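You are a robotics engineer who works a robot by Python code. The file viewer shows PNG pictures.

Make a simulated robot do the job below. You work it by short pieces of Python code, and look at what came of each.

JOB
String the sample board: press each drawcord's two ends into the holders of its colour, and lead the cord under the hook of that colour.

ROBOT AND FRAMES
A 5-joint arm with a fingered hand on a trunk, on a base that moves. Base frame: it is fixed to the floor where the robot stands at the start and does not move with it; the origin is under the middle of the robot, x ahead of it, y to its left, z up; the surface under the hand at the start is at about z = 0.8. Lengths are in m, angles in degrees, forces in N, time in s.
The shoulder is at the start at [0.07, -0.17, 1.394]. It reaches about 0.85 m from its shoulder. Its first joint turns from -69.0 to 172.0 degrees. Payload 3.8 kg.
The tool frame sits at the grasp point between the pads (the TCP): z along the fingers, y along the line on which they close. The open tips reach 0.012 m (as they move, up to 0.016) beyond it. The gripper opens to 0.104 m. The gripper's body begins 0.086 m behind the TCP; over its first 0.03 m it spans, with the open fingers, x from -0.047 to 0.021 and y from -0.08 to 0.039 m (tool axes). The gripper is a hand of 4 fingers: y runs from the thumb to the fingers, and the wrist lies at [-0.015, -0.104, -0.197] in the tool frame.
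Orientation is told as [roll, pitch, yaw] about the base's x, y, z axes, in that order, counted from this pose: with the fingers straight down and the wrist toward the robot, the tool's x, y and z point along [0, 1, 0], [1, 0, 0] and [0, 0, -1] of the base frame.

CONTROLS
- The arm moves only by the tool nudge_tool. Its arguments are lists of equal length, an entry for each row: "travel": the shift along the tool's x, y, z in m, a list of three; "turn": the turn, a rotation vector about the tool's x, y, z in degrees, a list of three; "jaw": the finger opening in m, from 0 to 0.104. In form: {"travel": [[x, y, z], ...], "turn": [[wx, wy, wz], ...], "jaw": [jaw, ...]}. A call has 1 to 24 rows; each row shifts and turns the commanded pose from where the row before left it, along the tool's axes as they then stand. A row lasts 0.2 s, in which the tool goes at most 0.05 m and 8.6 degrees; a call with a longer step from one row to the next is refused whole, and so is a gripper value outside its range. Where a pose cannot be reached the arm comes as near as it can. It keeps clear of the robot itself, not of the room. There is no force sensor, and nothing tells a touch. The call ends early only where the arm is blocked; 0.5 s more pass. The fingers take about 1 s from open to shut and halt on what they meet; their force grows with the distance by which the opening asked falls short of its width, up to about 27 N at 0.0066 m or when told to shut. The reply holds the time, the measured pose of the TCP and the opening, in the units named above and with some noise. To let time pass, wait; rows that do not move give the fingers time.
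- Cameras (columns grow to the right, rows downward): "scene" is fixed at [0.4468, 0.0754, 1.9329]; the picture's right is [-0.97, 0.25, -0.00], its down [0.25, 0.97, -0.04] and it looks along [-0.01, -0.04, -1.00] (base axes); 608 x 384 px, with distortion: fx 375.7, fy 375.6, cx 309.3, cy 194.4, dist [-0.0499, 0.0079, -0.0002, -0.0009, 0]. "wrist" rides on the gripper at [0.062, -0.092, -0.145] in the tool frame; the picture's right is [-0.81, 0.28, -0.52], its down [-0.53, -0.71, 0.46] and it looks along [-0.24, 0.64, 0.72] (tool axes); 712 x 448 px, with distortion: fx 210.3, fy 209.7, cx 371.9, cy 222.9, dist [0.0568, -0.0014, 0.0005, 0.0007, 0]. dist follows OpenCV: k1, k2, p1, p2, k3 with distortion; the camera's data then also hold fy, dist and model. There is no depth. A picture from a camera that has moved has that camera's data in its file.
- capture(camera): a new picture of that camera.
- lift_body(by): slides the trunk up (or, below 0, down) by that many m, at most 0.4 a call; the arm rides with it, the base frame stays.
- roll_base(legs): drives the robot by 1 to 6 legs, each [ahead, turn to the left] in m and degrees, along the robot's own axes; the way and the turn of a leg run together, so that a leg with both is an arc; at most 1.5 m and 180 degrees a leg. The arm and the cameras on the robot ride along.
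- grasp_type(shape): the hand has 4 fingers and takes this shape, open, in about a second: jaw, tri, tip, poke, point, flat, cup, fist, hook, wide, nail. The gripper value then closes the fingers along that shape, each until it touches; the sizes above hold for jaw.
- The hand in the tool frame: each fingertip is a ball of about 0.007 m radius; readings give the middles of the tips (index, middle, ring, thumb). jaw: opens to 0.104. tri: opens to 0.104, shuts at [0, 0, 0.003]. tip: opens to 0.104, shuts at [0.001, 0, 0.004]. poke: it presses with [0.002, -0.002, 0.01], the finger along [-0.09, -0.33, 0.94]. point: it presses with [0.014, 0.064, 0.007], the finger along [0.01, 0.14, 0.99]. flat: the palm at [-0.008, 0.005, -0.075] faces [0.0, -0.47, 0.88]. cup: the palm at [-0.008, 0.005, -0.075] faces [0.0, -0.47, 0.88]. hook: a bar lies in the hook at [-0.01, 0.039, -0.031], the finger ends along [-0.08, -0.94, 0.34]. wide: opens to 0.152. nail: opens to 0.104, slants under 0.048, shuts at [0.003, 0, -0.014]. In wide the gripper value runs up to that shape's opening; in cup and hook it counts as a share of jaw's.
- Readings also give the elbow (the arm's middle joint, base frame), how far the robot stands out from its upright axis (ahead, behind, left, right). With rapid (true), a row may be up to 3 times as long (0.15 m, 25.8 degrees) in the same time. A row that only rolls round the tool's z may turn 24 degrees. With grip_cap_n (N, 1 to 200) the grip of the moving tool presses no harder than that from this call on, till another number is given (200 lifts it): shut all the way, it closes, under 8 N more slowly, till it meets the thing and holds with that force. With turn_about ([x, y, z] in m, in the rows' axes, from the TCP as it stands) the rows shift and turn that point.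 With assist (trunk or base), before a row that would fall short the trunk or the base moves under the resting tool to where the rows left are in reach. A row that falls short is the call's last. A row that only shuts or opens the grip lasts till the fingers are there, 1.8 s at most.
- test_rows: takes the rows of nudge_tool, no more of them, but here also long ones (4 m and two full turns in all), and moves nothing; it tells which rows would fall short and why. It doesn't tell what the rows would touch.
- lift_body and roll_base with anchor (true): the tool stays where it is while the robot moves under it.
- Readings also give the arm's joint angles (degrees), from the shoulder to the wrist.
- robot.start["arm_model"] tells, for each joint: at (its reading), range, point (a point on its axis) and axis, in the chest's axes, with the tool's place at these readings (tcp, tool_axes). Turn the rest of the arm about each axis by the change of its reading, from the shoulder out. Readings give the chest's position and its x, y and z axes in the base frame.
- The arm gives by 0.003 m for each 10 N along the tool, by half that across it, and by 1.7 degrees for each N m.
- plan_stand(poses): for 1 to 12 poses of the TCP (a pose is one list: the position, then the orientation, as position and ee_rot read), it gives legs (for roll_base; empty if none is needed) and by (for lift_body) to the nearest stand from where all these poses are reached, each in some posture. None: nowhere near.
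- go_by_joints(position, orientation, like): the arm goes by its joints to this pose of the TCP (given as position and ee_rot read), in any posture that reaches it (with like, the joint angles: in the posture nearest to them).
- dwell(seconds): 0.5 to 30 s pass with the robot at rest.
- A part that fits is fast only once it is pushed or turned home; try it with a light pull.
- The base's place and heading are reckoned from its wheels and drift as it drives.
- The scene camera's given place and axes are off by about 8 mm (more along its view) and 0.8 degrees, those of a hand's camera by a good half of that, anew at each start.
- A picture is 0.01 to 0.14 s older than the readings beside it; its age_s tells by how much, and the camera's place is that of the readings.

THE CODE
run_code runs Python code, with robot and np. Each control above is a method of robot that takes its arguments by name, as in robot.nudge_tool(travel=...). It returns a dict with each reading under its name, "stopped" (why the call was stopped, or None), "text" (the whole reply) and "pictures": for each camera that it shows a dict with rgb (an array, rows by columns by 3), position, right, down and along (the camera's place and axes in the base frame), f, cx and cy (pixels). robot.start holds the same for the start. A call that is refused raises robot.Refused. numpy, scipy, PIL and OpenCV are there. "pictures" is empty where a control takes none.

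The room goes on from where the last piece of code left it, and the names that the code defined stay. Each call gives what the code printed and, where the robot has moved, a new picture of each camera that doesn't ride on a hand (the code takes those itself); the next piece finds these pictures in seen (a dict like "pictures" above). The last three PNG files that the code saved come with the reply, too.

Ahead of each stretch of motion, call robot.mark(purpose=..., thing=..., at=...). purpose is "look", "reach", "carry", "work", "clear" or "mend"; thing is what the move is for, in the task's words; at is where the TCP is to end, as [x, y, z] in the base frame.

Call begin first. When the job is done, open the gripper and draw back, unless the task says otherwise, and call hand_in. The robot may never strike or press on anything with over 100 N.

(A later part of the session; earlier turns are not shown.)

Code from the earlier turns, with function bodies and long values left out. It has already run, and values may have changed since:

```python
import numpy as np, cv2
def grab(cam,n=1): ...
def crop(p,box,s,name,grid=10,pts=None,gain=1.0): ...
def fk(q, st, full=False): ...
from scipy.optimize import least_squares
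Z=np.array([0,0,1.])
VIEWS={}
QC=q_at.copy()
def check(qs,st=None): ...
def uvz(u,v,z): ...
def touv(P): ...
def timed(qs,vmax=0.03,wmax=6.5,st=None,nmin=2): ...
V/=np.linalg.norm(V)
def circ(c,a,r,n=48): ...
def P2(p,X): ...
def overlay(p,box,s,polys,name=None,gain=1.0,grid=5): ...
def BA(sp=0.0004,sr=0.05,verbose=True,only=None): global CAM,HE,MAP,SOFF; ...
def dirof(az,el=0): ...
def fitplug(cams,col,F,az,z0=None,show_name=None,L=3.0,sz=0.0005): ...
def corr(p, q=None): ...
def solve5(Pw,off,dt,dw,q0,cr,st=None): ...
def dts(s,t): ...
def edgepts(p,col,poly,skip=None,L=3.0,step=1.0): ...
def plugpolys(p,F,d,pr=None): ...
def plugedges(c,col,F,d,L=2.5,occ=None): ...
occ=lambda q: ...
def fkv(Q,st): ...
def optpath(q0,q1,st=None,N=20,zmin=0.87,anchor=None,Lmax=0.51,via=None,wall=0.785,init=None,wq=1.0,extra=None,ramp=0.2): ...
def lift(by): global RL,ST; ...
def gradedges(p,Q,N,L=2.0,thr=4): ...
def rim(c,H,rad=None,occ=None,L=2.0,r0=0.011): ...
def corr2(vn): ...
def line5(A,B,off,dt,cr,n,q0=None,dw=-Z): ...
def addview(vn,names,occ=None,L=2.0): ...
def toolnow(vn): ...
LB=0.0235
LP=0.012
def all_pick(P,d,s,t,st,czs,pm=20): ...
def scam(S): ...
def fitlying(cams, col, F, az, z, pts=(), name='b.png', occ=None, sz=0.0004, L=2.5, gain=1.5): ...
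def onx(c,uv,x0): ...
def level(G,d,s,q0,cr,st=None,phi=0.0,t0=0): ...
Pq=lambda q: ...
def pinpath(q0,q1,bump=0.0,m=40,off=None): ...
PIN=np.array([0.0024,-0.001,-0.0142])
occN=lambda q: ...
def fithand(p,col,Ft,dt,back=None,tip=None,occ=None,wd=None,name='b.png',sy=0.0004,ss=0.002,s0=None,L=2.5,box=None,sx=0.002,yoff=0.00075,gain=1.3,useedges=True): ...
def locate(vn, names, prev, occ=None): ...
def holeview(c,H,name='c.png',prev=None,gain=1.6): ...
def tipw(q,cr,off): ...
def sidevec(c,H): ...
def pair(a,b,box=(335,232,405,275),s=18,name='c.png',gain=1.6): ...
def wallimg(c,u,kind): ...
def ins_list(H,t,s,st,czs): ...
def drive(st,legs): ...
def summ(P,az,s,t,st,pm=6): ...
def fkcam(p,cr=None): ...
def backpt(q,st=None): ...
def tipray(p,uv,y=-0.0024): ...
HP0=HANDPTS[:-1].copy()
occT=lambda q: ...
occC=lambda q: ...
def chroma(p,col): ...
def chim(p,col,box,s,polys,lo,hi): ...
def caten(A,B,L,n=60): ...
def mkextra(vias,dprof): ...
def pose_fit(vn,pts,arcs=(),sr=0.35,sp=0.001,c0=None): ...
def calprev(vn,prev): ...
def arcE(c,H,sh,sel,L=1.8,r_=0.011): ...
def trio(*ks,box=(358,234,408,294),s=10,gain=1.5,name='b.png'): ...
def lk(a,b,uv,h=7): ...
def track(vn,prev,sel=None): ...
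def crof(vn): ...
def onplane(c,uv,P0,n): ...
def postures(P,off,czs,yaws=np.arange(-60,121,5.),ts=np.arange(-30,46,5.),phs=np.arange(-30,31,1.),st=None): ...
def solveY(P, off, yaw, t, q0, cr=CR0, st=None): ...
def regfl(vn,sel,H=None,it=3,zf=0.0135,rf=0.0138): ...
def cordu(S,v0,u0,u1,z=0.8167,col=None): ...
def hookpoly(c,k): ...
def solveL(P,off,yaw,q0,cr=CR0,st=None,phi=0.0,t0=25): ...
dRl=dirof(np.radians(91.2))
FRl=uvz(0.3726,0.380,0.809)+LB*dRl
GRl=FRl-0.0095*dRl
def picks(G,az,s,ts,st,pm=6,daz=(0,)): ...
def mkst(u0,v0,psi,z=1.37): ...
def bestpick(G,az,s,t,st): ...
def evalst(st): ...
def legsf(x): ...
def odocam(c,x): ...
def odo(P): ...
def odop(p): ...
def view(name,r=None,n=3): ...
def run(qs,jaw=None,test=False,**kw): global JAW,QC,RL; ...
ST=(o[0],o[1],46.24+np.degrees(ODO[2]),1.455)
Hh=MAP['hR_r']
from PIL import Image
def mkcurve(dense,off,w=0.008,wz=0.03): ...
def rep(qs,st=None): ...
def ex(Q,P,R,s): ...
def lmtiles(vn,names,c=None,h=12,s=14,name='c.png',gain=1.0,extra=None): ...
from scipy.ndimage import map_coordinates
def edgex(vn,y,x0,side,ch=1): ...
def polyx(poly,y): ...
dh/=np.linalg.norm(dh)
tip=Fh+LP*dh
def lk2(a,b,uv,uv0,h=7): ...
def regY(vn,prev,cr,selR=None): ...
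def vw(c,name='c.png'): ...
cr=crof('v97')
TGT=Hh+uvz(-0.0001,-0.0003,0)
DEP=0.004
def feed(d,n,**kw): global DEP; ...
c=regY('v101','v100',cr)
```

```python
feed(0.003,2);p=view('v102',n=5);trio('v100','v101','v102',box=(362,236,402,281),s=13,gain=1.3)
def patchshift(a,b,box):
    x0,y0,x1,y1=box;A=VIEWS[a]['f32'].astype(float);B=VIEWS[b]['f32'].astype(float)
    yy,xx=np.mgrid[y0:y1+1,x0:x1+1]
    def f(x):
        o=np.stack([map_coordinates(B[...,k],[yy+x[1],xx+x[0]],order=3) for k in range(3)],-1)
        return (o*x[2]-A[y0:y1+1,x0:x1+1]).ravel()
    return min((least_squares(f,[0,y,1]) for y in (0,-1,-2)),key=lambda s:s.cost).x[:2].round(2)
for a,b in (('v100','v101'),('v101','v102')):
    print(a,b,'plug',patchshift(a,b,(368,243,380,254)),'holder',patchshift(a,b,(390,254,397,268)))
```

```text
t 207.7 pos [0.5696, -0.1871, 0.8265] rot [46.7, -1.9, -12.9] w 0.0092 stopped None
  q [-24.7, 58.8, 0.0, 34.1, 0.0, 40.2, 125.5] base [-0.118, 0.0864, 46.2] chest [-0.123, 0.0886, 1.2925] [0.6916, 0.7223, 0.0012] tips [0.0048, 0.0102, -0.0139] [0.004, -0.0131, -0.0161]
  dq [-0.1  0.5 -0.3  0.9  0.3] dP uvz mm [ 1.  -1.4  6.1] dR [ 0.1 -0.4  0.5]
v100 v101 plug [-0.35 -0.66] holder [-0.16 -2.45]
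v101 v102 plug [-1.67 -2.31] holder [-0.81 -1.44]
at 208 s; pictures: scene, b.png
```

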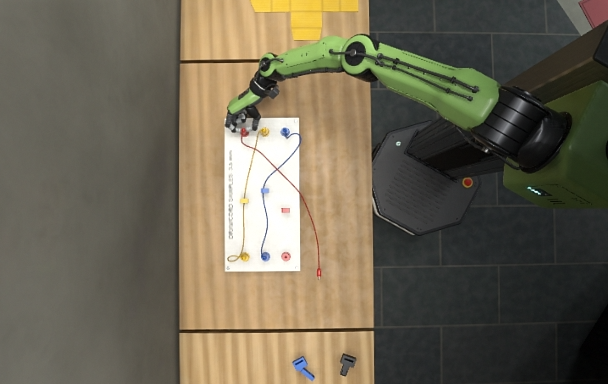

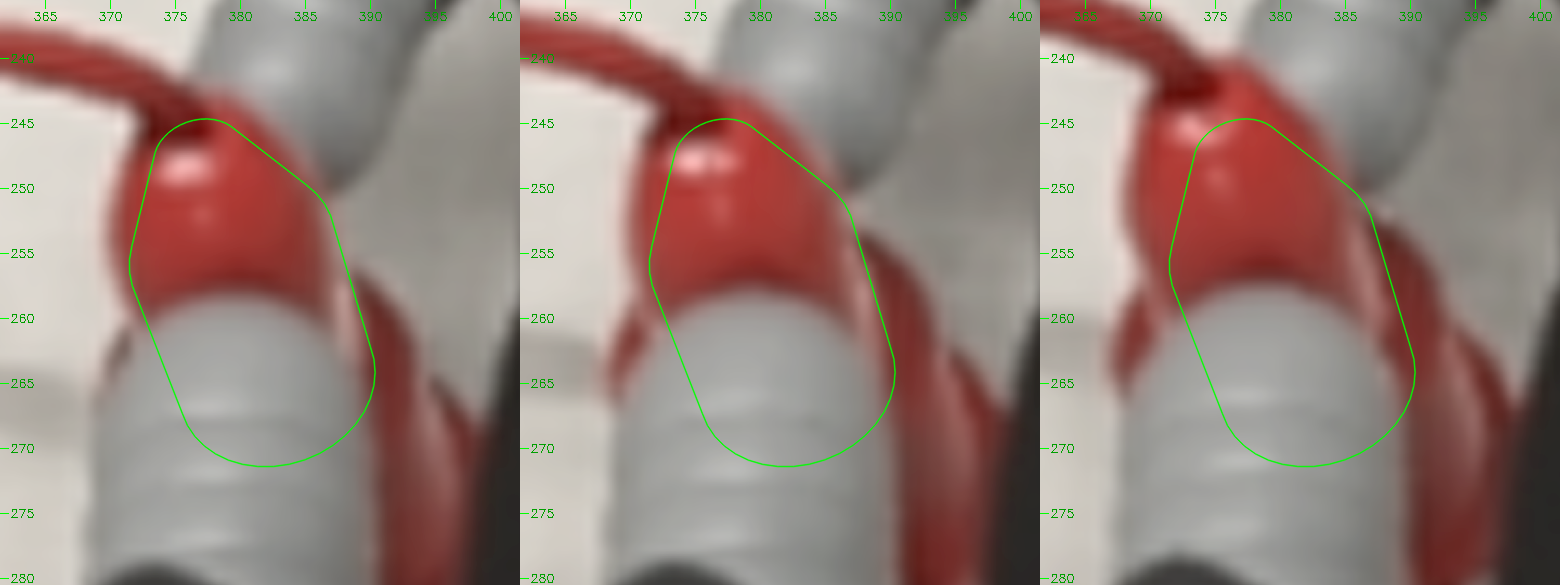

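```python
robot.mark(purpose='work',thing="red drawcord's right end",at=[float(x) for x in fk(solve5(TGT-0.012*Z,tip,dh,-Z,QC,cr),ST)[0]])
feed(-0.0125,4);p=view('v103',n=5);trio('v101','v102','v103',box=(362,236,402,281),s=13,gain=1.3)
for a,b in (('v101','v103'),):
    print(a,b,'plug',patchshift(a,b,(368,243,380,254)),'holder',patchshift(a,b,(390,254,397,268)))
Image.fromarray(np.clip(p['rgb'],0,255).astype(np.uint8)).resize((1424,896),Image.LANCZOS).save('w.png')
s_=grab('scene',5);crop(s_,(200,90,360,300),5,'s.png',grid=0)
```

```text
t 209.0 pos [0.569, -0.1849, 0.8304] rot [46.5, -1.4, -10.9] w 0.0067 stopped None
  q [-26.3, 59.9, 0.0, 35.1, 0.0, 41.4, 125.9] base [-0.1179, 0.0865, 46.3] chest [-0.117, 0.0872, 1.2929] [0.6914, 0.7225, -0.0006] tips [0.0031, 0.011, -0.0132] [0.001, -0.0129, -0.0154]
  dq [-0.1 -0.1  0.1 -0.1  0.1] dP uvz mm [ 0.1  0.6 -2.5] dR [ 0.   0.1 -0. ]
v101 v103 plug [-0.63  1.29] holder [0.94 0.76]
at 209 s; pictures: scene, b.png, w.png, s.png
```

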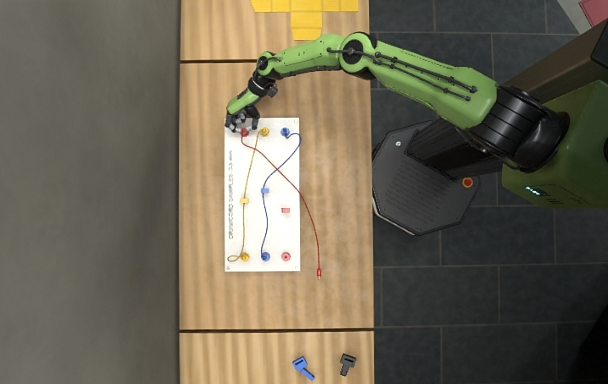

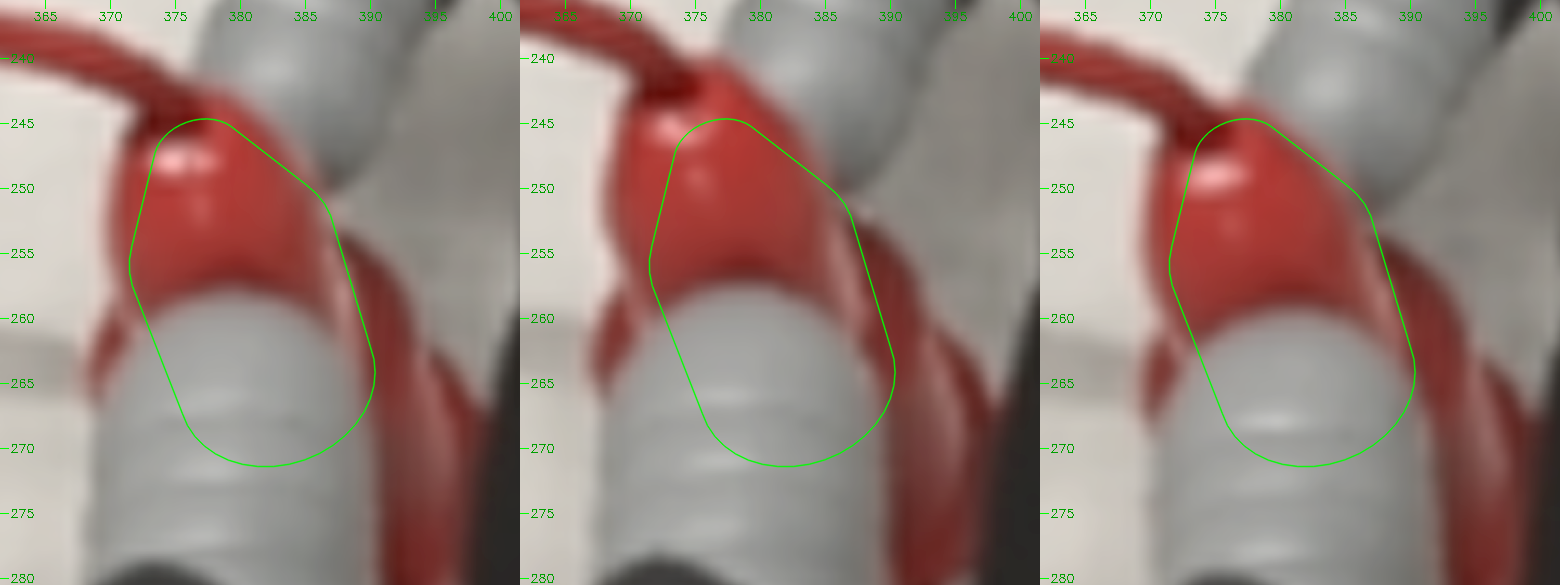

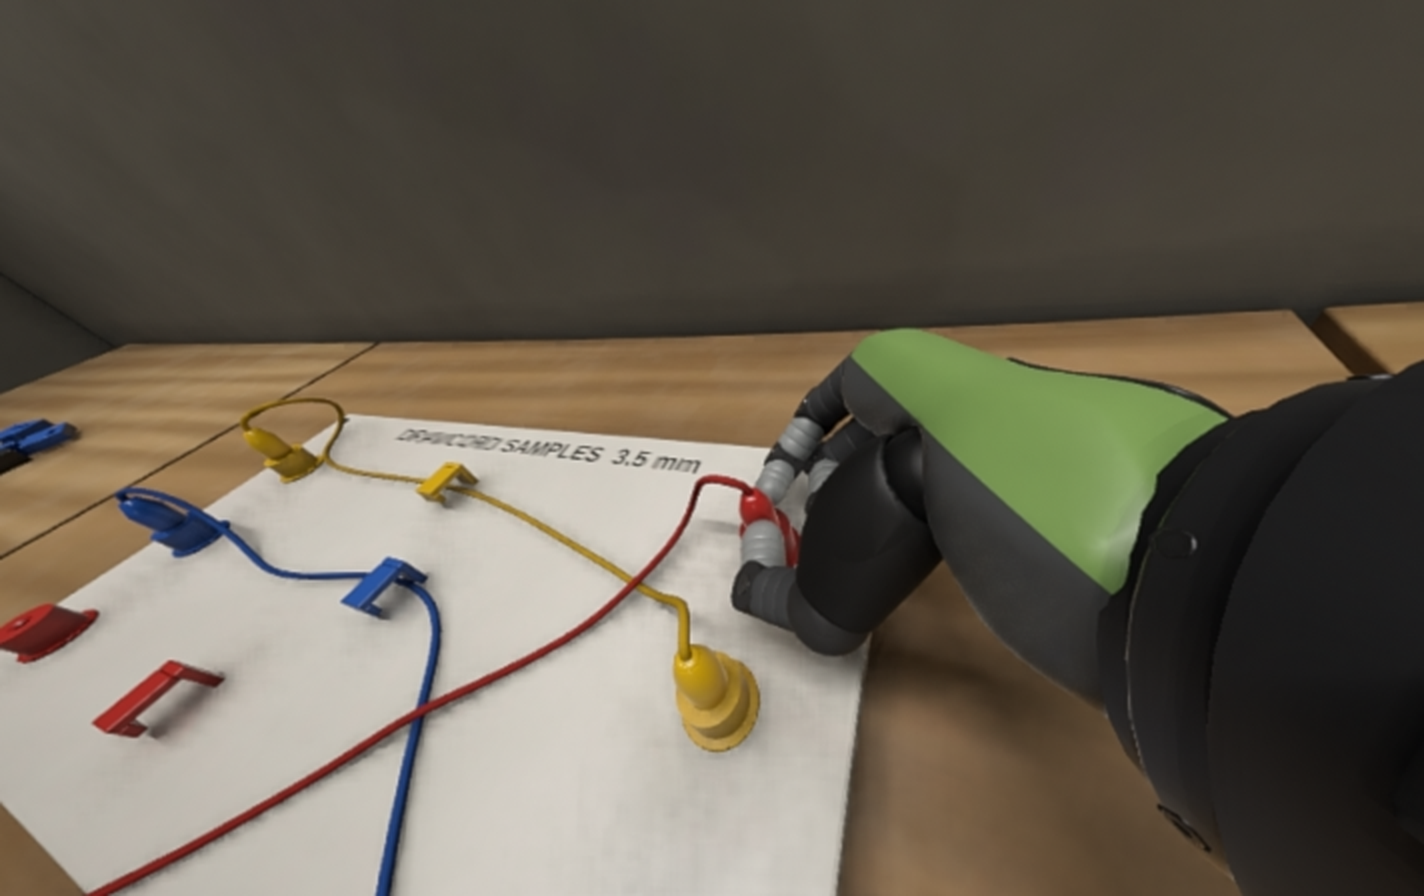

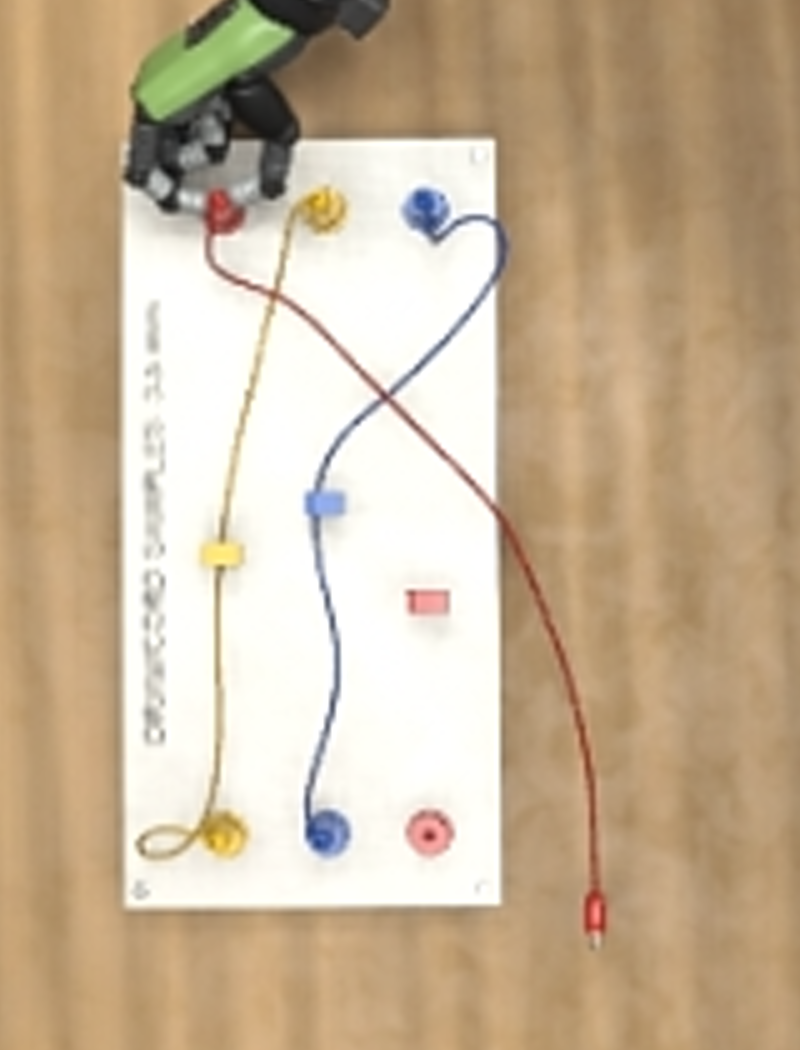

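```python
print(touv(FRl),dRl,touv(GRl))
S103=s_;cs=scam(S103)
Fp=FRl-0.006*V
print(P2(cs,Fp),P2(cs,Fp-LB*dRl),P2(cs,Fp+LP*dRl))
overlay(cs,(305,255,335,290),24,plugpolys(cs,Fp,dRl),name='c.png')
```

```text
[0.3721 0.4035 0.809 ] [0.2313 0.9729 0.    ] [0.3723 0.394  0.8102]
[318.5228 276.5298] [318.284  268.8196] [318.6444 280.4667]
at 209 s; pictures: c.png
```

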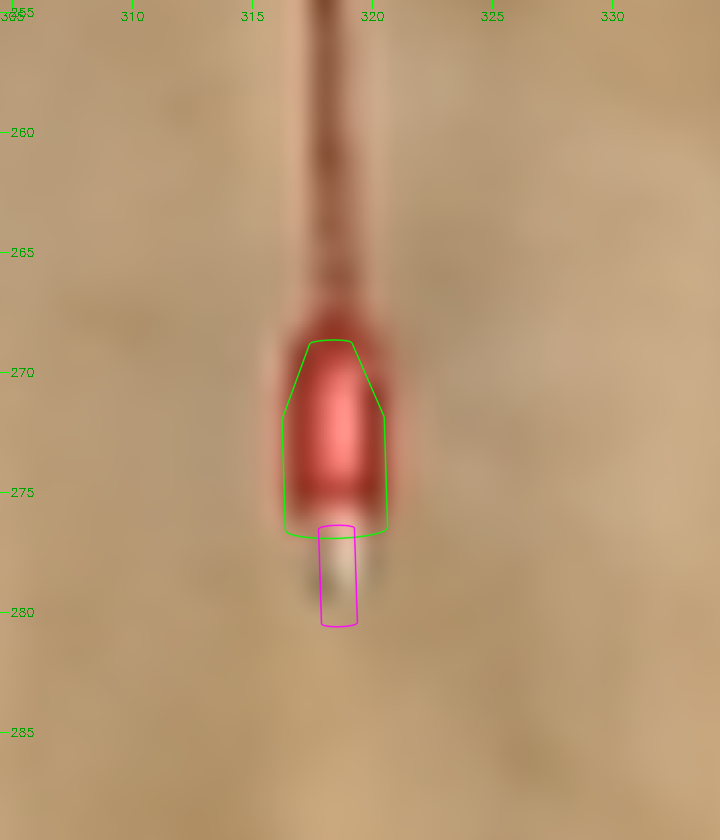

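```python
FRl=uvz(0.372,0.3955,0.809);dRl=dirof(np.radians(90));GRl=FRl-0.0095*dRl;GRl[2]=0.8102
czs=np.arange(1.16,1.42,0.01)
Hl=MAP['hR_l']
for s in (1,-1):
    L=picks(GRl,90,s,(20,25,30,35,40,45),ST,pm=10,daz=(-8,-4,0,4,8))
    print(s,len(L))
    for x in L[:25]:print('  ',x)
for t in (25,35):
    for s in (1,-1):
        print('ins',s,t)
        for x in ins_list(Hl,t,s,ST,czs[::2]):print('  ',x)
print(ST)
```

```text
1 284
   (np.float64(3.0), 1.23, 45, 4, -1, [-4, 20, 104, -48, 84])
   (np.float64(3.0), 1.24, 45, 4, -1, [-4, 19, 102, -46, 83])
   (np.float64(4.0), 1.23, 40, 4, -2, [-2, 19, 105, -55, 80])
   (np.float64(4.0), 1.24, 40, 4, -2, [-2, 19, 103, -53, 80])
   (np.float64(4.0), 1.25, 40, 4, -2, [-2, 18, 102, -51, 80])
   (np.float64(4.0), 1.25, 45, 4, -2, [-4, 19, 101, -45, 84])
   (np.float64(4.0), 1.26, 35, 8, 0, [-1, 18, 100, -52, 73])
   (np.float64(4.0), 1.26, 45, 4, -2, [-4, 18, 99, -43, 83])
   (np.float64(4.0), 1.27, 35, 8, 0, [-1, 17, 98, -50, 72])
   (np.float64(4.0), 1.27, 45, 4, -2, [-4, 18, 97, -41, 83])
   (np.float64(4.0), 1.3, 40, 8, 0, [-2, 17, 91, -38, 75])
   (np.float64(4.0), 1.31, 40, 8, 0, [-2, 16, 89, -36, 75])
   (np.float64(4.0), 1.32, 40, 8, 0, [-2, 16, 87, -34, 74])
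   (np.float64(4.0), 1.33, 40, 8, 0, [-1, 15, 84, -32, 74])
   (np.float64(4.0), 1.38, 45, 8, 0, [1, 14, 68, -15, 75])
   (np.float64(4.0), 1.39, 45, 8, 0, [2, 13, 65, -12, 75])
   (np.float64(4.0), 1.4, 45, 8, 0, [3, 13, 62, -10, 74])
   (np.float64(4.0), 1.41, 45, 8, 0, [4, 13, 58, -7, 74])
   (np.float64(5.0), 1.23, 30, 8, -1, [2, 18, 105, -64, 70])
   (np.float64(5.0), 1.23, 35, 4, -3, [1, 18, 105, -62, 77])
   (np.float64(5.0), 1.23, 35, 8, 1, [-1, 19, 105, -57, 73])
   (np.float64(5.0), 1.23, 45, 0, -5, [-3, 19, 105, -52, 88])
   (np.float64(5.0), 1.24, 30, 8, -1, [2, 18, 104, -63, 69])
   (np.float64(5.0), 1.24, 35, 4, -3, [0, 18, 104, -60, 76])
   (np.float64(5.0), 1.24, 35, 8, 1, [-1, 19, 103, -55, 73])
-1 0
ins 1 25
   (1.24, 101, [-5.0, 30.0, 99.0, -26.0, -42.0], [0.347, 0.217, 0.84])
   (1.26, 101, [-5.0, 29.0, 95.0, -23.0, -43.0], [0.347, 0.217, 0.84])
   (1.28, 101, [-4.0, 27.0, 91.0, -19.0, -45.0], [0.347, 0.217, 0.84])
   (1.3, 101, [-4.0, 25.0, 87.0, -15.0, -47.0], [0.347, 0.217, 0.84])
   (1.32, 101, [-3.0, 24.0, 82.0, -11.0, -48.0], [0.347, 0.217, 0.84])
   (1.34, 101, [-1.0, 22.0, 77.0, -7.0, -50.0], [0.347, 0.217, 0.84])
   (1.36, 101, [-0.0, 21.0, 71.0, -3.0, -51.0], [0.347, 0.217, 0.84])
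   (1.38, 101, [2.0, 20.0, 65.0, 1.0, -53.0], [0.347, 0.217, 0.84])
   (1.4, 101, [4.0, 19.0, 58.0, 6.0, -54.0], [0.347, 0.217, 0.84])
ins -1 25
   (1.2, -1, [-10.0, 40.0, 98.0, -23.0, 117.0], [0.379, 0.242, 0.949])
   (1.22, 1, [-9.0, 39.0, 94.0, -18.0, 115.0], [0.382, 0.239, 0.949])
   (1.24, 1, [-8.0, 36.0, 90.0, -15.0, 113.0], [0.382, 0.239, 0.949])
   (1.26, 1, [-7.0, 34.0, 86.0, -11.0, 110.0], [0.382, 0.239, 0.949])
   (1.28, 1, [-6.0, 32.0, 81.0, -8.0, 108.0], [0.382, 0.239, 0.949])
   (1.3, -1, [-5.0, 29.0, 77.0, -6.0, 106.0], [0.379, 0.242, 0.949])
   (1.32, -1, [-3.0, 27.0, 72.0, -2.0, 104.0], [0.379, 0.242, 0.949])
   (1.34, -1, [-1.0, 26.0, 66.0, 2.0, 103.0], [0.379, 0.242, 0.949])
   (1.36, -1, [1.0, 24.0, 59.0, 7.0, 101.0], [0.379, 0.242, 0.949])
   (1.38, -1, [4.0, 23.0, 51.0, 12.0, 99.0], [0.379, 0.242, 0.949])
   (1.4, -1, [8.0, 22.0, 41.0, 19.0, 97.0], [0.379, 0.242, 0.949])
ins 1 35
   (1.24, 91, [-1.0, 29.0, 101.0, -42.0, -34.0], [0.331, 0.241, 0.865])
   (1.26, 91, [-1.0, 27.0, 97.0, -38.0, -35.0], [0.331, 0.241, 0.865])
   (1.28, 93, [-1.0, 26.0, 94.0, -33.0, -37.0], [0.334, 0.236, 0.865])
   (1.3, 93, [-1.0, 25.0, 90.0, -30.0, -38.0], [0.334, 0.236, 0.865])
   (1.32, 93, [-0.0, 24.0, 85.0, -26.0, -39.0], [0.334, 0.236, 0.865])
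   (1.34, 95, [0.0, 23.0, 81.0, -21.0, -41.0], [0.338, 0.231, 0.865])
   (1.36, 95, [1.0, 22.0, 76.0, -17.0, -42.0], [0.338, 0.231, 0.865])
   (1.38, 95, [3.0, 20.0, 70.0, -12.0, -44.0], [0.338, 0.231, 0.865])
   (1.4, 95, [4.0, 19.0, 64.0, -8.0, -45.0], [0.338, 0.231, 0.865])
ins -1 35
   (1.2, -7, [-7.0, 38.0, 104.0, -42.0, 112.0], [0.372, 0.273, 0.964])
   (1.22, -5, [-7.0, 37.0, 100.0, -37.0, 110.0], [0.374, 0.269, 0.964])
   (1.24, -5, [-6.0, 35.0, 97.0, -34.0, 108.0], [0.374, 0.269, 0.964])
   (1.26, -3, [-6.0, 34.0, 92.0, -28.0, 105.0], [0.377, 0.266, 0.964])
   (1.28, -3, [-5.0, 32.0, 88.0, -25.0, 104.0], [0.377, 0.266, 0.964])
   (1.3, -3, [-4.0, 30.0, 84.0, -21.0, 102.0], [0.377, 0.266, 0.964])
   (1.32, -3, [-3.0, 28.0, 79.0, -18.0, 100.0], [0.377, 0.266, 0.964])
   (1.34, -3, [-2.0, 26.0, 74.0, -14.0, 98.0], [0.377, 0.266, 0.964])
   (1.36, -1, [0.0, 25.0, 67.0, -8.0, 96.0], [0.379, 0.262, 0.964])
   (1.38, -1, [2.0, 24.0, 61.0, -3.0, 94.0], [0.379, 0.262, 0.964])
   (1.4, -3, [5.0, 22.0, 54.0, 0.0, 93.0], [0.377, 0.266, 0.964])
(np.float64(-0.11512175791569819), np.float64(0.08956337098717766), np.float64(45.58820751602889), 1.2932000000000001)
at 209 s; pictures: none, as the robot has not moved
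```

```python
crR=cr;HANDPTS=HP0.copy()
CR1=(uvz(-0.001,0,-0.0005),np.eye(3))
for az in (90,93,95,97):
    q,t=level(GRl,dirof(np.radians(az)),1,np.array([-2,17,91,-38,75.]),CR1,t0=40);print(az,q.round(1),round(t,1))
for az,ph in ((94,-3),(94,-5),(90,-7),(96,-2)):
    q,t=level(GRl,dirof(np.radians(az)),1,np.array([-2,17,91,-38,75.]),CR1,t0=40,phi=ph);print(az,ph,q.round(1),round(t,1))
for cz in (1.22,1.25):
  for az,ph in ((94,-3),(94,0),(90,-5),(96,0)):
    q,t=level(GRl,dirof(np.radians(az)),1,np.array([-2,17,91,-38,75.]),CR1,t0=40,phi=ph,st=ST[:3]+(cz,));print(cz,az,ph,q.round(1),round(t,1))
```

```text
90 [ -4.6  17.5  88.9 -26.   87.9] 52.9
93 [ -5.2  17.4  87.  -20.   88.3] 56.1
95 [ -5.5  17.4  85.6 -16.   88.7] 58.2
97 [ -2.2  16.7  92.6 -40.2  75.5] 39.7
94 -3 [ -2.   16.6  92.8 -41.9  79.6] 41.2
94 -5 [  1.3  15.8  93.8 -53.7  74.3] 32.8
90 -7 [ -1.9  16.4  92.9 -43.3  85.7] 43.7
96 -2 [ -0.8  16.3  93.4 -46.3  74.6] 36.5
1.22 94 -3 [  3.1  17.9 106.7 -68.9  73.1] 30.6
1.22 94 0 [ -3.3  19.9 106.2 -50.6  82.4] 43.6
1.22 90 -5 [  0.9  18.4 107.  -64.2  81.6] 37.2
1.22 96 0 [  0.5  18.7 106.9 -61.9  73.6] 33.9
1.25 94 -3 [  0.5  17.5 101.9 -58.6  75.7] 34.5
1.25 94 0 [ -5.8  19.4  98.4 -34.1  87.2] 51.7
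1.25 90 -5 [ -3.3  18.4 100.9 -47.2  87.8] 46.1
1.25 96 0 [ -1.8  18.2 101.5 -50.9  76.3] 38.2
at 209 s; pictures: none, as the robot has not moved
```

```python
for cz in (1.293,1.26,1.24):
  for az,ph in ((95,-3),(96,-2),(97,-2),(98,-2),(98,0),(100,0)):
    st=ST[:3]+(cz,)
    q,t=level(GRl,dirof(np.radians(az)),1,np.array([1,17,95,-55,70.]),CR1,t0=32,phi=ph,st=st)
    P,R,pts,_=fk(q,st,True);H=P+CR1[0]+HANDPTS@R.T
    print(cz,az,ph,q.round(1),round(t,1),'ring z',H[11,2].round(4),'others',np.delete(H[:,2],[0,10,11]).min().round(4),'elbow',touv(pts[2]).round(3))
```

```text
1.293 95 -3 [ -0.5  16.2  93.6 -47.5  75.6] 36.5 ring z 0.8 others 0.8234 elbow [0.143 0.01  0.967]
1.293 96 -2 [ -0.8  16.3  93.5 -46.4  74.5] 36.4 ring z 0.8005 others 0.8224 elbow [0.143 0.009 0.967]
1.293 97 -2 [  0.3  16.1  93.7 -49.8  71.6] 33.3 ring z 0.8029 others 0.8222 elbow [0.145 0.014 0.967]
1.293 98 -2 [  1.2  15.9  93.8 -52.3  69.1] 30.7 ring z 0.8048 others 0.822 elbow [0.146 0.019 0.967]
1.293 98 0 [ -1.2  16.5  93.3 -44.4  72.3] 36.1 ring z 0.8016 others 0.8205 elbow [0.143 0.006 0.967]
1.293 100 0 [  0.5  16.1  93.7 -49.8  67.2] 30.8 ring z 0.8057 others 0.8201 elbow [0.146 0.015 0.967]
1.26 95 -3 [  1.1  17.  100.1 -58.6  73.4] 32.6 ring z 0.803 others 0.8231 elbow [0.151 0.016 0.936]
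1.26 96 -2 [  0.7  17.1 100.1 -57.2  72.6] 32.7 ring z 0.8033 others 0.8221 elbow [0.151 0.013 0.936]
1.26 97 -2 [  1.7  16.9 100.  -59.8  69.9] 30.1 ring z 0.8053 others 0.8219 elbow [0.153 0.019 0.936]
1.26 98 -2 [  2.5  16.7  99.9 -61.8  67.6] 28.0 ring z 0.807 others 0.8217 elbow [0.154 0.024 0.936]
1.26 98 0 [ -0.   17.4 100.  -54.7  70.7] 32.8 ring z 0.8041 others 0.8203 elbow [0.15  0.009 0.936]
1.26 100 0 [  1.6  16.9 100.  -59.1  65.9] 28.2 ring z 0.8077 others 0.8199 elbow [0.153 0.019 0.936]
1.24 95 -3 [  2.5  17.3 103.5 -65.   72. ] 30.3 ring z 0.8047 others 0.8229 elbow [0.157 0.022 0.918]
1.24 96 -2 [  2.   17.5 103.5 -63.6  71.2] 30.6 ring z 0.805 others 0.822 elbow [0.156 0.019 0.917]
1.24 97 -2 [  2.9  17.2 103.4 -65.7  68.8] 28.3 ring z 0.8068 others 0.8217 elbow [0.158 0.024 0.918]
1.24 98 -2 [  3.7  17.1 103.2 -67.5  66.5] 26.3 ring z 0.8083 others 0.8215 elbow [0.159 0.029 0.918]
1.24 98 0 [  1.1  17.8 103.6 -60.9  69.5] 30.8 ring z 0.8057 others 0.8201 elbow [0.155 0.014 0.917]
1.24 100 0 [  2.8  17.3 103.4 -64.7  65. ] 26.6 ring z 0.8089 others 0.8197 elbow [0.158 0.023 0.918]
at 209 s; pictures: none, as the robot has not moved
```

```python
P0,R0=fk(QC,ST);A0=P0+R0@PIN;zh=R0[:,2]
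qr=[QC.copy()]
for a,b in ((0.004,0.001),(0.014,0.006),(0.026,0.016)):
    qr.append(solve5(A0-a*zh+b*Z,PIN,dh,-Z,qr[-1],(np.zeros(3),np.eye(3))))
qr=np.array(qr);print(qr.round(1))
qpk,tpk=level(GRl,dirof(np.radians(98)),1,np.array([1,16,94,-52,69.]),CR1,t0=31,phi=-2)
qhv=solve5(GRl+0.04*Z,PIN,dts(1,tpk),dirof(np.radians(98)),qpk,CR1);print(qpk,qhv)
path=optpath(qr[-1],qhv,zmin=0.895,ramp=0.15)
qs=np.vstack([qr,timed(path,vmax=0.04,wmax=7.5)]);C=check(qs)
for q,c in zip(qs,C):print(q.round(0),c.round(3))
print(len(qs),run(qs,jaw=[0.024]*len(qs),test=True))
```

```text
[[-26.2  60.   35.   41.5 125.8]
 [-26.9  60.6  35.   42.1 127. ]
 [-28.   61.9  33.6  45.4 127.5]
 [-29.3  63.9  31.6  50.2 128.1]]
[  1.1463  15.9175  93.7752 -52.2826  69.0769] [  1.0385  17.3005 101.2942 -58.8394  69.4325]
[-26.  60.  35.  41. 126.] [ 0.6   -0.043  0.833  0.655  0.829  0.279  1.128  0.5    0.955]
[-27.  61.  35.  42. 127.] [ 0.6   -0.045  0.837  0.655  0.832  0.28   1.131  0.502  0.96 ]
[-28.  62.  34.  45. 127.] [ 0.6   -0.053  0.849  0.655  0.844  0.283  1.138  0.507  0.971]
[-29.  64.  32.  50. 128.] [ 0.599 -0.061  0.867  0.656  0.862  0.289  1.149  0.515  0.99 ]
[-30.  65.  34.  50. 126.] [ 0.599 -0.048  0.87   0.655  0.867  0.291  1.153  0.52   0.994]
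[-31.  67.  39.  48. 123.] [ 0.597 -0.023  0.877  0.657  0.876  0.296  1.162  0.528  1.001]
[-32.  69.  44.  46. 119.] [0.594 0.009 0.885 0.659 0.888 0.302 1.172 0.536 1.01 ]
[-32.  70.  51.  43. 114.] [0.589 0.045 0.892 0.658 0.898 0.308 1.181 0.54  1.017]
[-32.  71.  57.  38. 110.] [0.581 0.081 0.897 0.652 0.903 0.311 1.186 0.538 1.021]
[-30.  71.  63.  33. 106.] [0.572 0.118 0.901 0.642 0.906 0.312 1.185 0.529 1.022]
[-29.  71.  70.  26. 103.] [0.56  0.154 0.903 0.629 0.908 0.311 1.18  0.515 1.02 ]
[-27.  68.  76.  19.  99.] [0.546 0.189 0.905 0.613 0.907 0.307 1.169 0.496 1.017]
[-24.  65.  83.  11.  95.] [0.53  0.223 0.907 0.594 0.907 0.299 1.151 0.471 1.013]
[-21.  61.  89.   2.  92.] [0.513 0.252 0.908 0.574 0.907 0.288 1.128 0.444 1.009]
[-19.  56.  94.  -7.  89.] [0.496 0.279 0.909 0.554 0.906 0.274 1.102 0.416 1.005]
[-16.  50.  98. -15.  85.] [0.478 0.302 0.907 0.533 0.906 0.257 1.074 0.388 1.003]
[-13.  43. 101. -24.  82.] [0.459 0.323 0.903 0.512 0.904 0.237 1.046 0.361 1.002]
[-10.  37. 104. -32.  79.] [0.44  0.342 0.895 0.49  0.899 0.215 1.02  0.336 1.002]
[ -7.  30. 105. -41.  76.] [0.42  0.359 0.88  0.469 0.886 0.192 0.998 0.315 1.001]
[ -3.  24. 104. -49.  73.] [0.399 0.374 0.862 0.449 0.868 0.172 0.981 0.299 1.   ]
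[ -1.  19. 102. -56.  71.] [0.382 0.386 0.845 0.436 0.852 0.158 0.973 0.29  1.   ]
[  1.  17. 101. -59.  69.] [0.373 0.391 0.837 0.429 0.843 0.153 0.97  0.287 1.   ]
22 every row is in reach
at 209 s; pictures: scene
```

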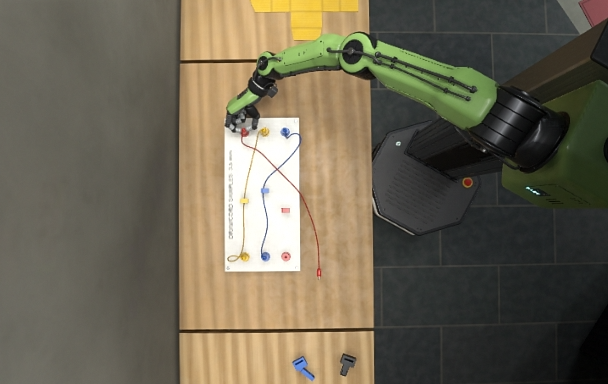

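```python
qr=list(qr)
for a,b in ((0.032,0.032),(0.033,0.042)):
    qr.append(solve5(A0-a*zh+b*Z,PIN,dh,-Z,qr[-1],(np.zeros(3),np.eye(3))))
qr=np.array(qr);print(qr.round(1));print(check(qr).round(3))
robot.mark(purpose='clear',thing="red drawcord's right end",at=[float(x) for x in fk(qr[-1],ST)[0]])
run(np.vstack([qr[:1],qr]),jaw=[0.024]*(len(qr)+1),grip_cap_n=8)
p=view('v104',n=5)
Image.fromarray(np.clip(p['rgb'],0,255).astype(np.uint8)).resize((1424,896),Image.LANCZOS).save('w.png')
c=fkcam(p,crR);X,Y=P2(c,Hh).round().astype(int);b=(X-25,Y-35,X+25,Y+25)
Image.fromarray(np.hstack([overlay(c,b,13,[P2(c,circ(Hh,Z,0.011)),P2(c,circ(Hh-0.0135*Z,Z,0.0138)),plugpolys(c,Hh,-Z)[0]]),crop(c,b,13,None,grid=5,gain=1.3)])).save('c.png')
```

```text
[[-26.2  60.   35.   41.5 125.8]
 [-26.9  60.6  35.   42.1 127. ]
 [-28.   61.9  33.6  45.4 127.5]
 [-29.3  63.9  31.6  50.2 128.1]
 [-30.7  66.1  30.2  54.8 128.7]
 [-31.4  67.3  29.6  57.1 128.9]]
[[ 0.6   -0.043  0.833  0.655  0.829  0.279  1.128  0.5    0.955]
 [ 0.6   -0.045  0.837  0.655  0.832  0.28   1.131  0.502  0.96 ]
 [ 0.6   -0.053  0.849  0.655  0.844  0.283  1.138  0.507  0.971]
 [ 0.599 -0.061  0.867  0.656  0.862  0.289  1.149  0.515  0.99 ]
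 [ 0.599 -0.066  0.887  0.657  0.882  0.295  1.16   0.524  1.01 ]
 [ 0.599 -0.066  0.898  0.658  0.893  0.298  1.166  0.529  1.021]]
t 211.8 pos [0.5618, -0.2093, 0.8976] rot [46.4, -0.9, -1.1] w 0.0242 stopped None
  q [-31.5, 67.2, 0.0, 29.8, 0.0, 56.7, 128.7] base [-0.118, 0.0864, 46.2] chest [-0.1195, 0.0883, 1.2953] [0.6915, 0.7223, 0.0001] tips [0.0037, 0.0198, -0.0124] [0.0023, -0.0205, -0.0149]
  dq [-0.1 -0.1  0.2 -0.4 -0.2] dP uvz mm [-0.  -0.9  0. ] dR [-0.2 -0.  -0.1]
at 212 s; pictures: scene, w.png, c.png
```

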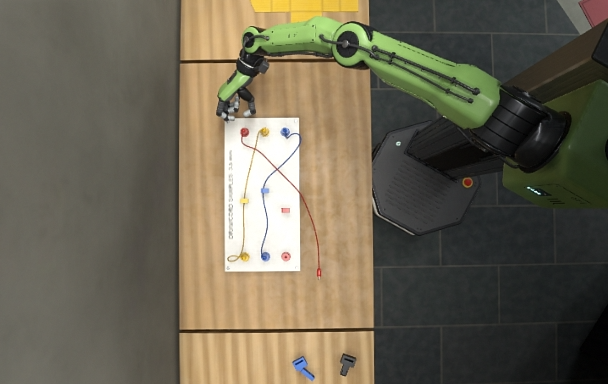

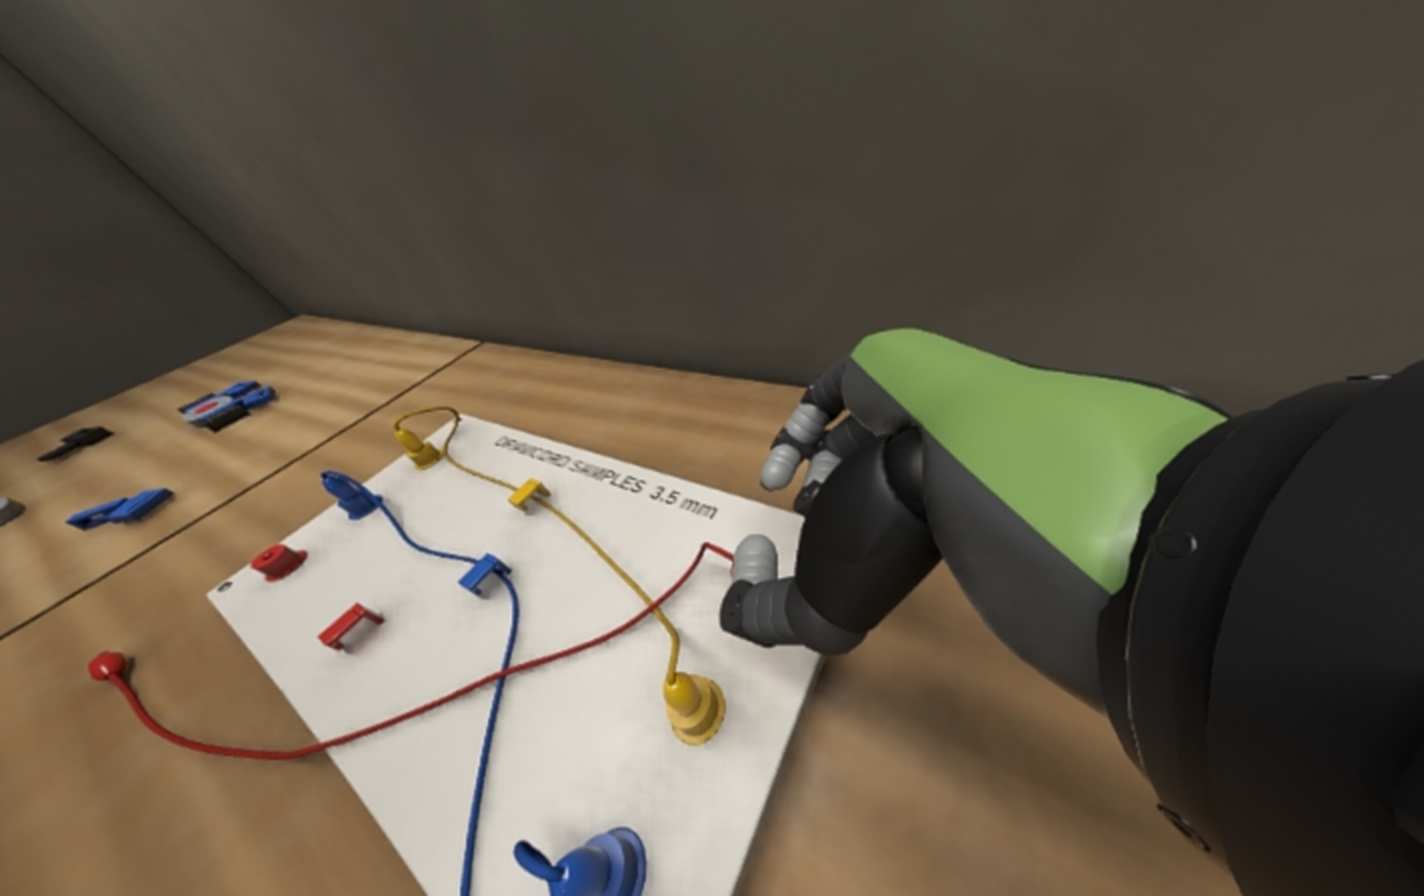

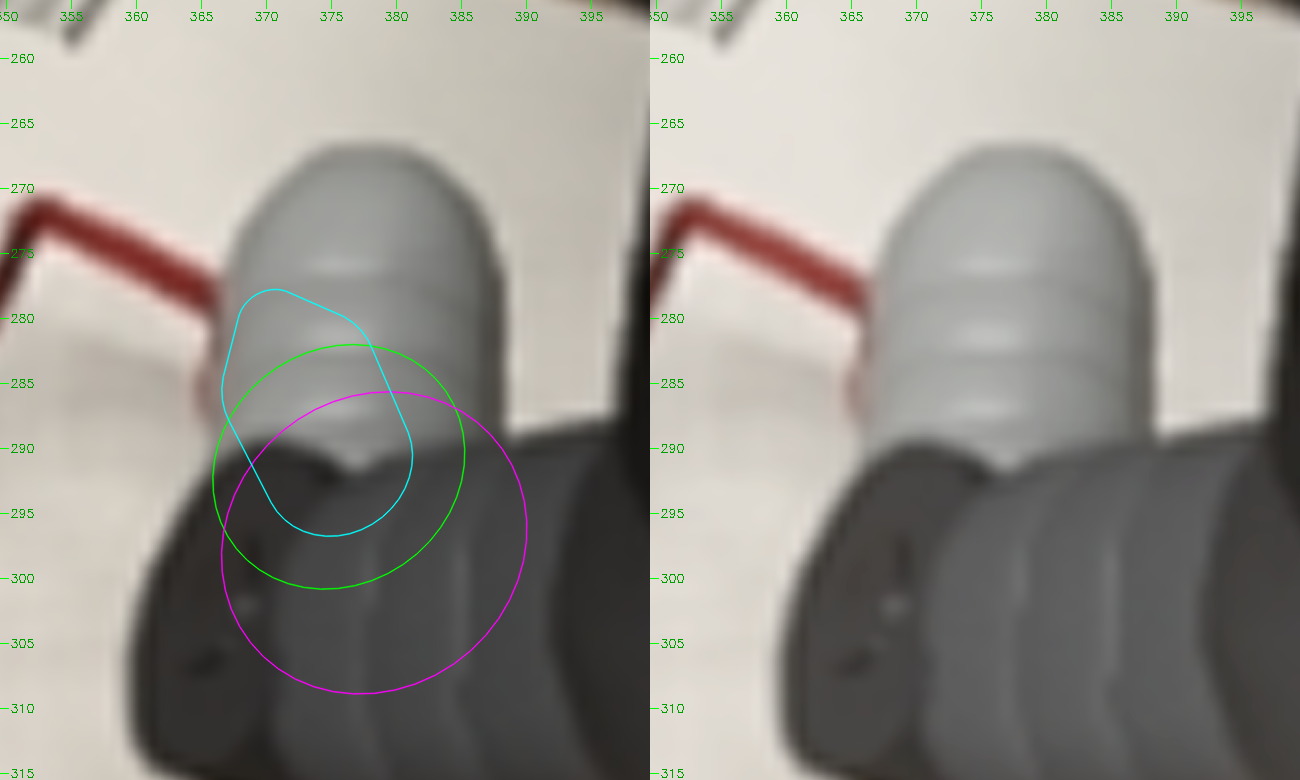

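```python
path=optpath(QC,qhv,zmin=0.897,ramp=0.15)
qs=timed(path,vmax=0.04,wmax=7.5);C=check(qs)
for q,c in zip(qs,C):print(q.round(0),c.round(3))
t_=run(qs,test=True);print(len(qs),t_)
if 'every row' in t_ and C[:8,4].min()>0.888:
    robot.mark(purpose='reach',thing="red drawcord's left end",at=[float(x) for x in fk(qpk,ST)[0]])
    run(qs);p=view('v105',n=5)
    Image.fromarray(np.clip(p['rgb'],0,255).astype(np.uint8)).resize((1424,896),Image.LANCZOS).save('w.png')
    lmtiles('v105',['c_nl','c_fl','hR_l','hB_l','hY_l'],c=fkcam(p,CR1),h=16,s=14)
```

```text
[-32.  68.  33.  56. 127.] [ 0.596 -0.049  0.898  0.657  0.894  0.3    1.169  0.533  1.02 ]
[-32.  69.  39.  53. 124.] [ 0.591 -0.015  0.897  0.657  0.895  0.302  1.174  0.538  1.018]
[-32.  70.  46.  49. 120.] [0.584 0.024 0.897 0.654 0.897 0.305 1.178 0.54  1.016]
[-32.  70.  53.  44. 117.] [0.576 0.063 0.897 0.647 0.899 0.307 1.179 0.537 1.014]
[-31.  70.  60.  38. 113.] [0.566 0.102 0.898 0.638 0.902 0.308 1.178 0.529 1.012]
[-29.  69.  67.  31. 109.] [0.554 0.14  0.899 0.626 0.905 0.307 1.174 0.516 1.009]
[-27.  68.  74.  24. 105.] [0.541 0.178 0.901 0.611 0.906 0.303 1.165 0.498 1.007]
[-25.  65.  80.  15. 101.] [0.526 0.214 0.903 0.593 0.906 0.297 1.15  0.474 1.005]
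[-22.  61.  87.   6.  97.] [0.509 0.247 0.906 0.574 0.906 0.288 1.13  0.447 1.003]
[-20.  56.  92.  -3.  93.] [0.493 0.275 0.908 0.554 0.907 0.275 1.105 0.419 1.001]
[-17.  51.  97. -12.  89.] [0.476 0.3   0.908 0.533 0.907 0.259 1.078 0.391 1.   ]
[-14.  44. 101. -21.  85.] [0.458 0.322 0.905 0.512 0.906 0.239 1.05  0.363 1.   ]
[-11.  37. 104. -30.  81.] [0.439 0.341 0.897 0.49  0.902 0.217 1.023 0.338 1.001]
[ -7.  31. 105. -39.  77.] [0.42  0.359 0.884 0.469 0.889 0.193 0.999 0.316 1.001]
[ -4.  24. 104. -48.  74.] [0.399 0.374 0.864 0.449 0.87  0.172 0.982 0.299 1.   ]
[ -1.  19. 102. -55.  71.] [0.382 0.386 0.846 0.436 0.852 0.158 0.973 0.29  1.   ]
[  1.  17. 101. -59.  69.] [0.373 0.391 0.837 0.429 0.843 0.153 0.97  0.287 1.   ]
17 every row is in reach
t 215.7 pos [0.4529, 0.2894, 0.8364] rot [30.7, 0.8, -5.9] w 0.0242 stopped None
  q [1.0, 17.1, 0.0, 100.7, 0.0, -58.4, 69.4] base [-0.118, 0.0864, 46.2] chest [-0.1195, 0.0866, 1.2973] [0.6915, 0.7223, -0.0001] tips [0.0037, 0.0198, -0.0124] [0.0023, -0.0205, -0.0149]
  dq [-0.  -0.2 -0.6  0.4 -0. ] dP uvz mm [-0.1 -0.8 -0.9] dR [-0.   0.3  0. ]
c_nl [407.23 235.21]
c_fl [448.12 139.22]
hR_l [460.74 211.92]
hB_l [468.33 179.6 ]
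hY_l [474.68 154.98]
at 216 s; pictures: scene, w.png, c.png
```

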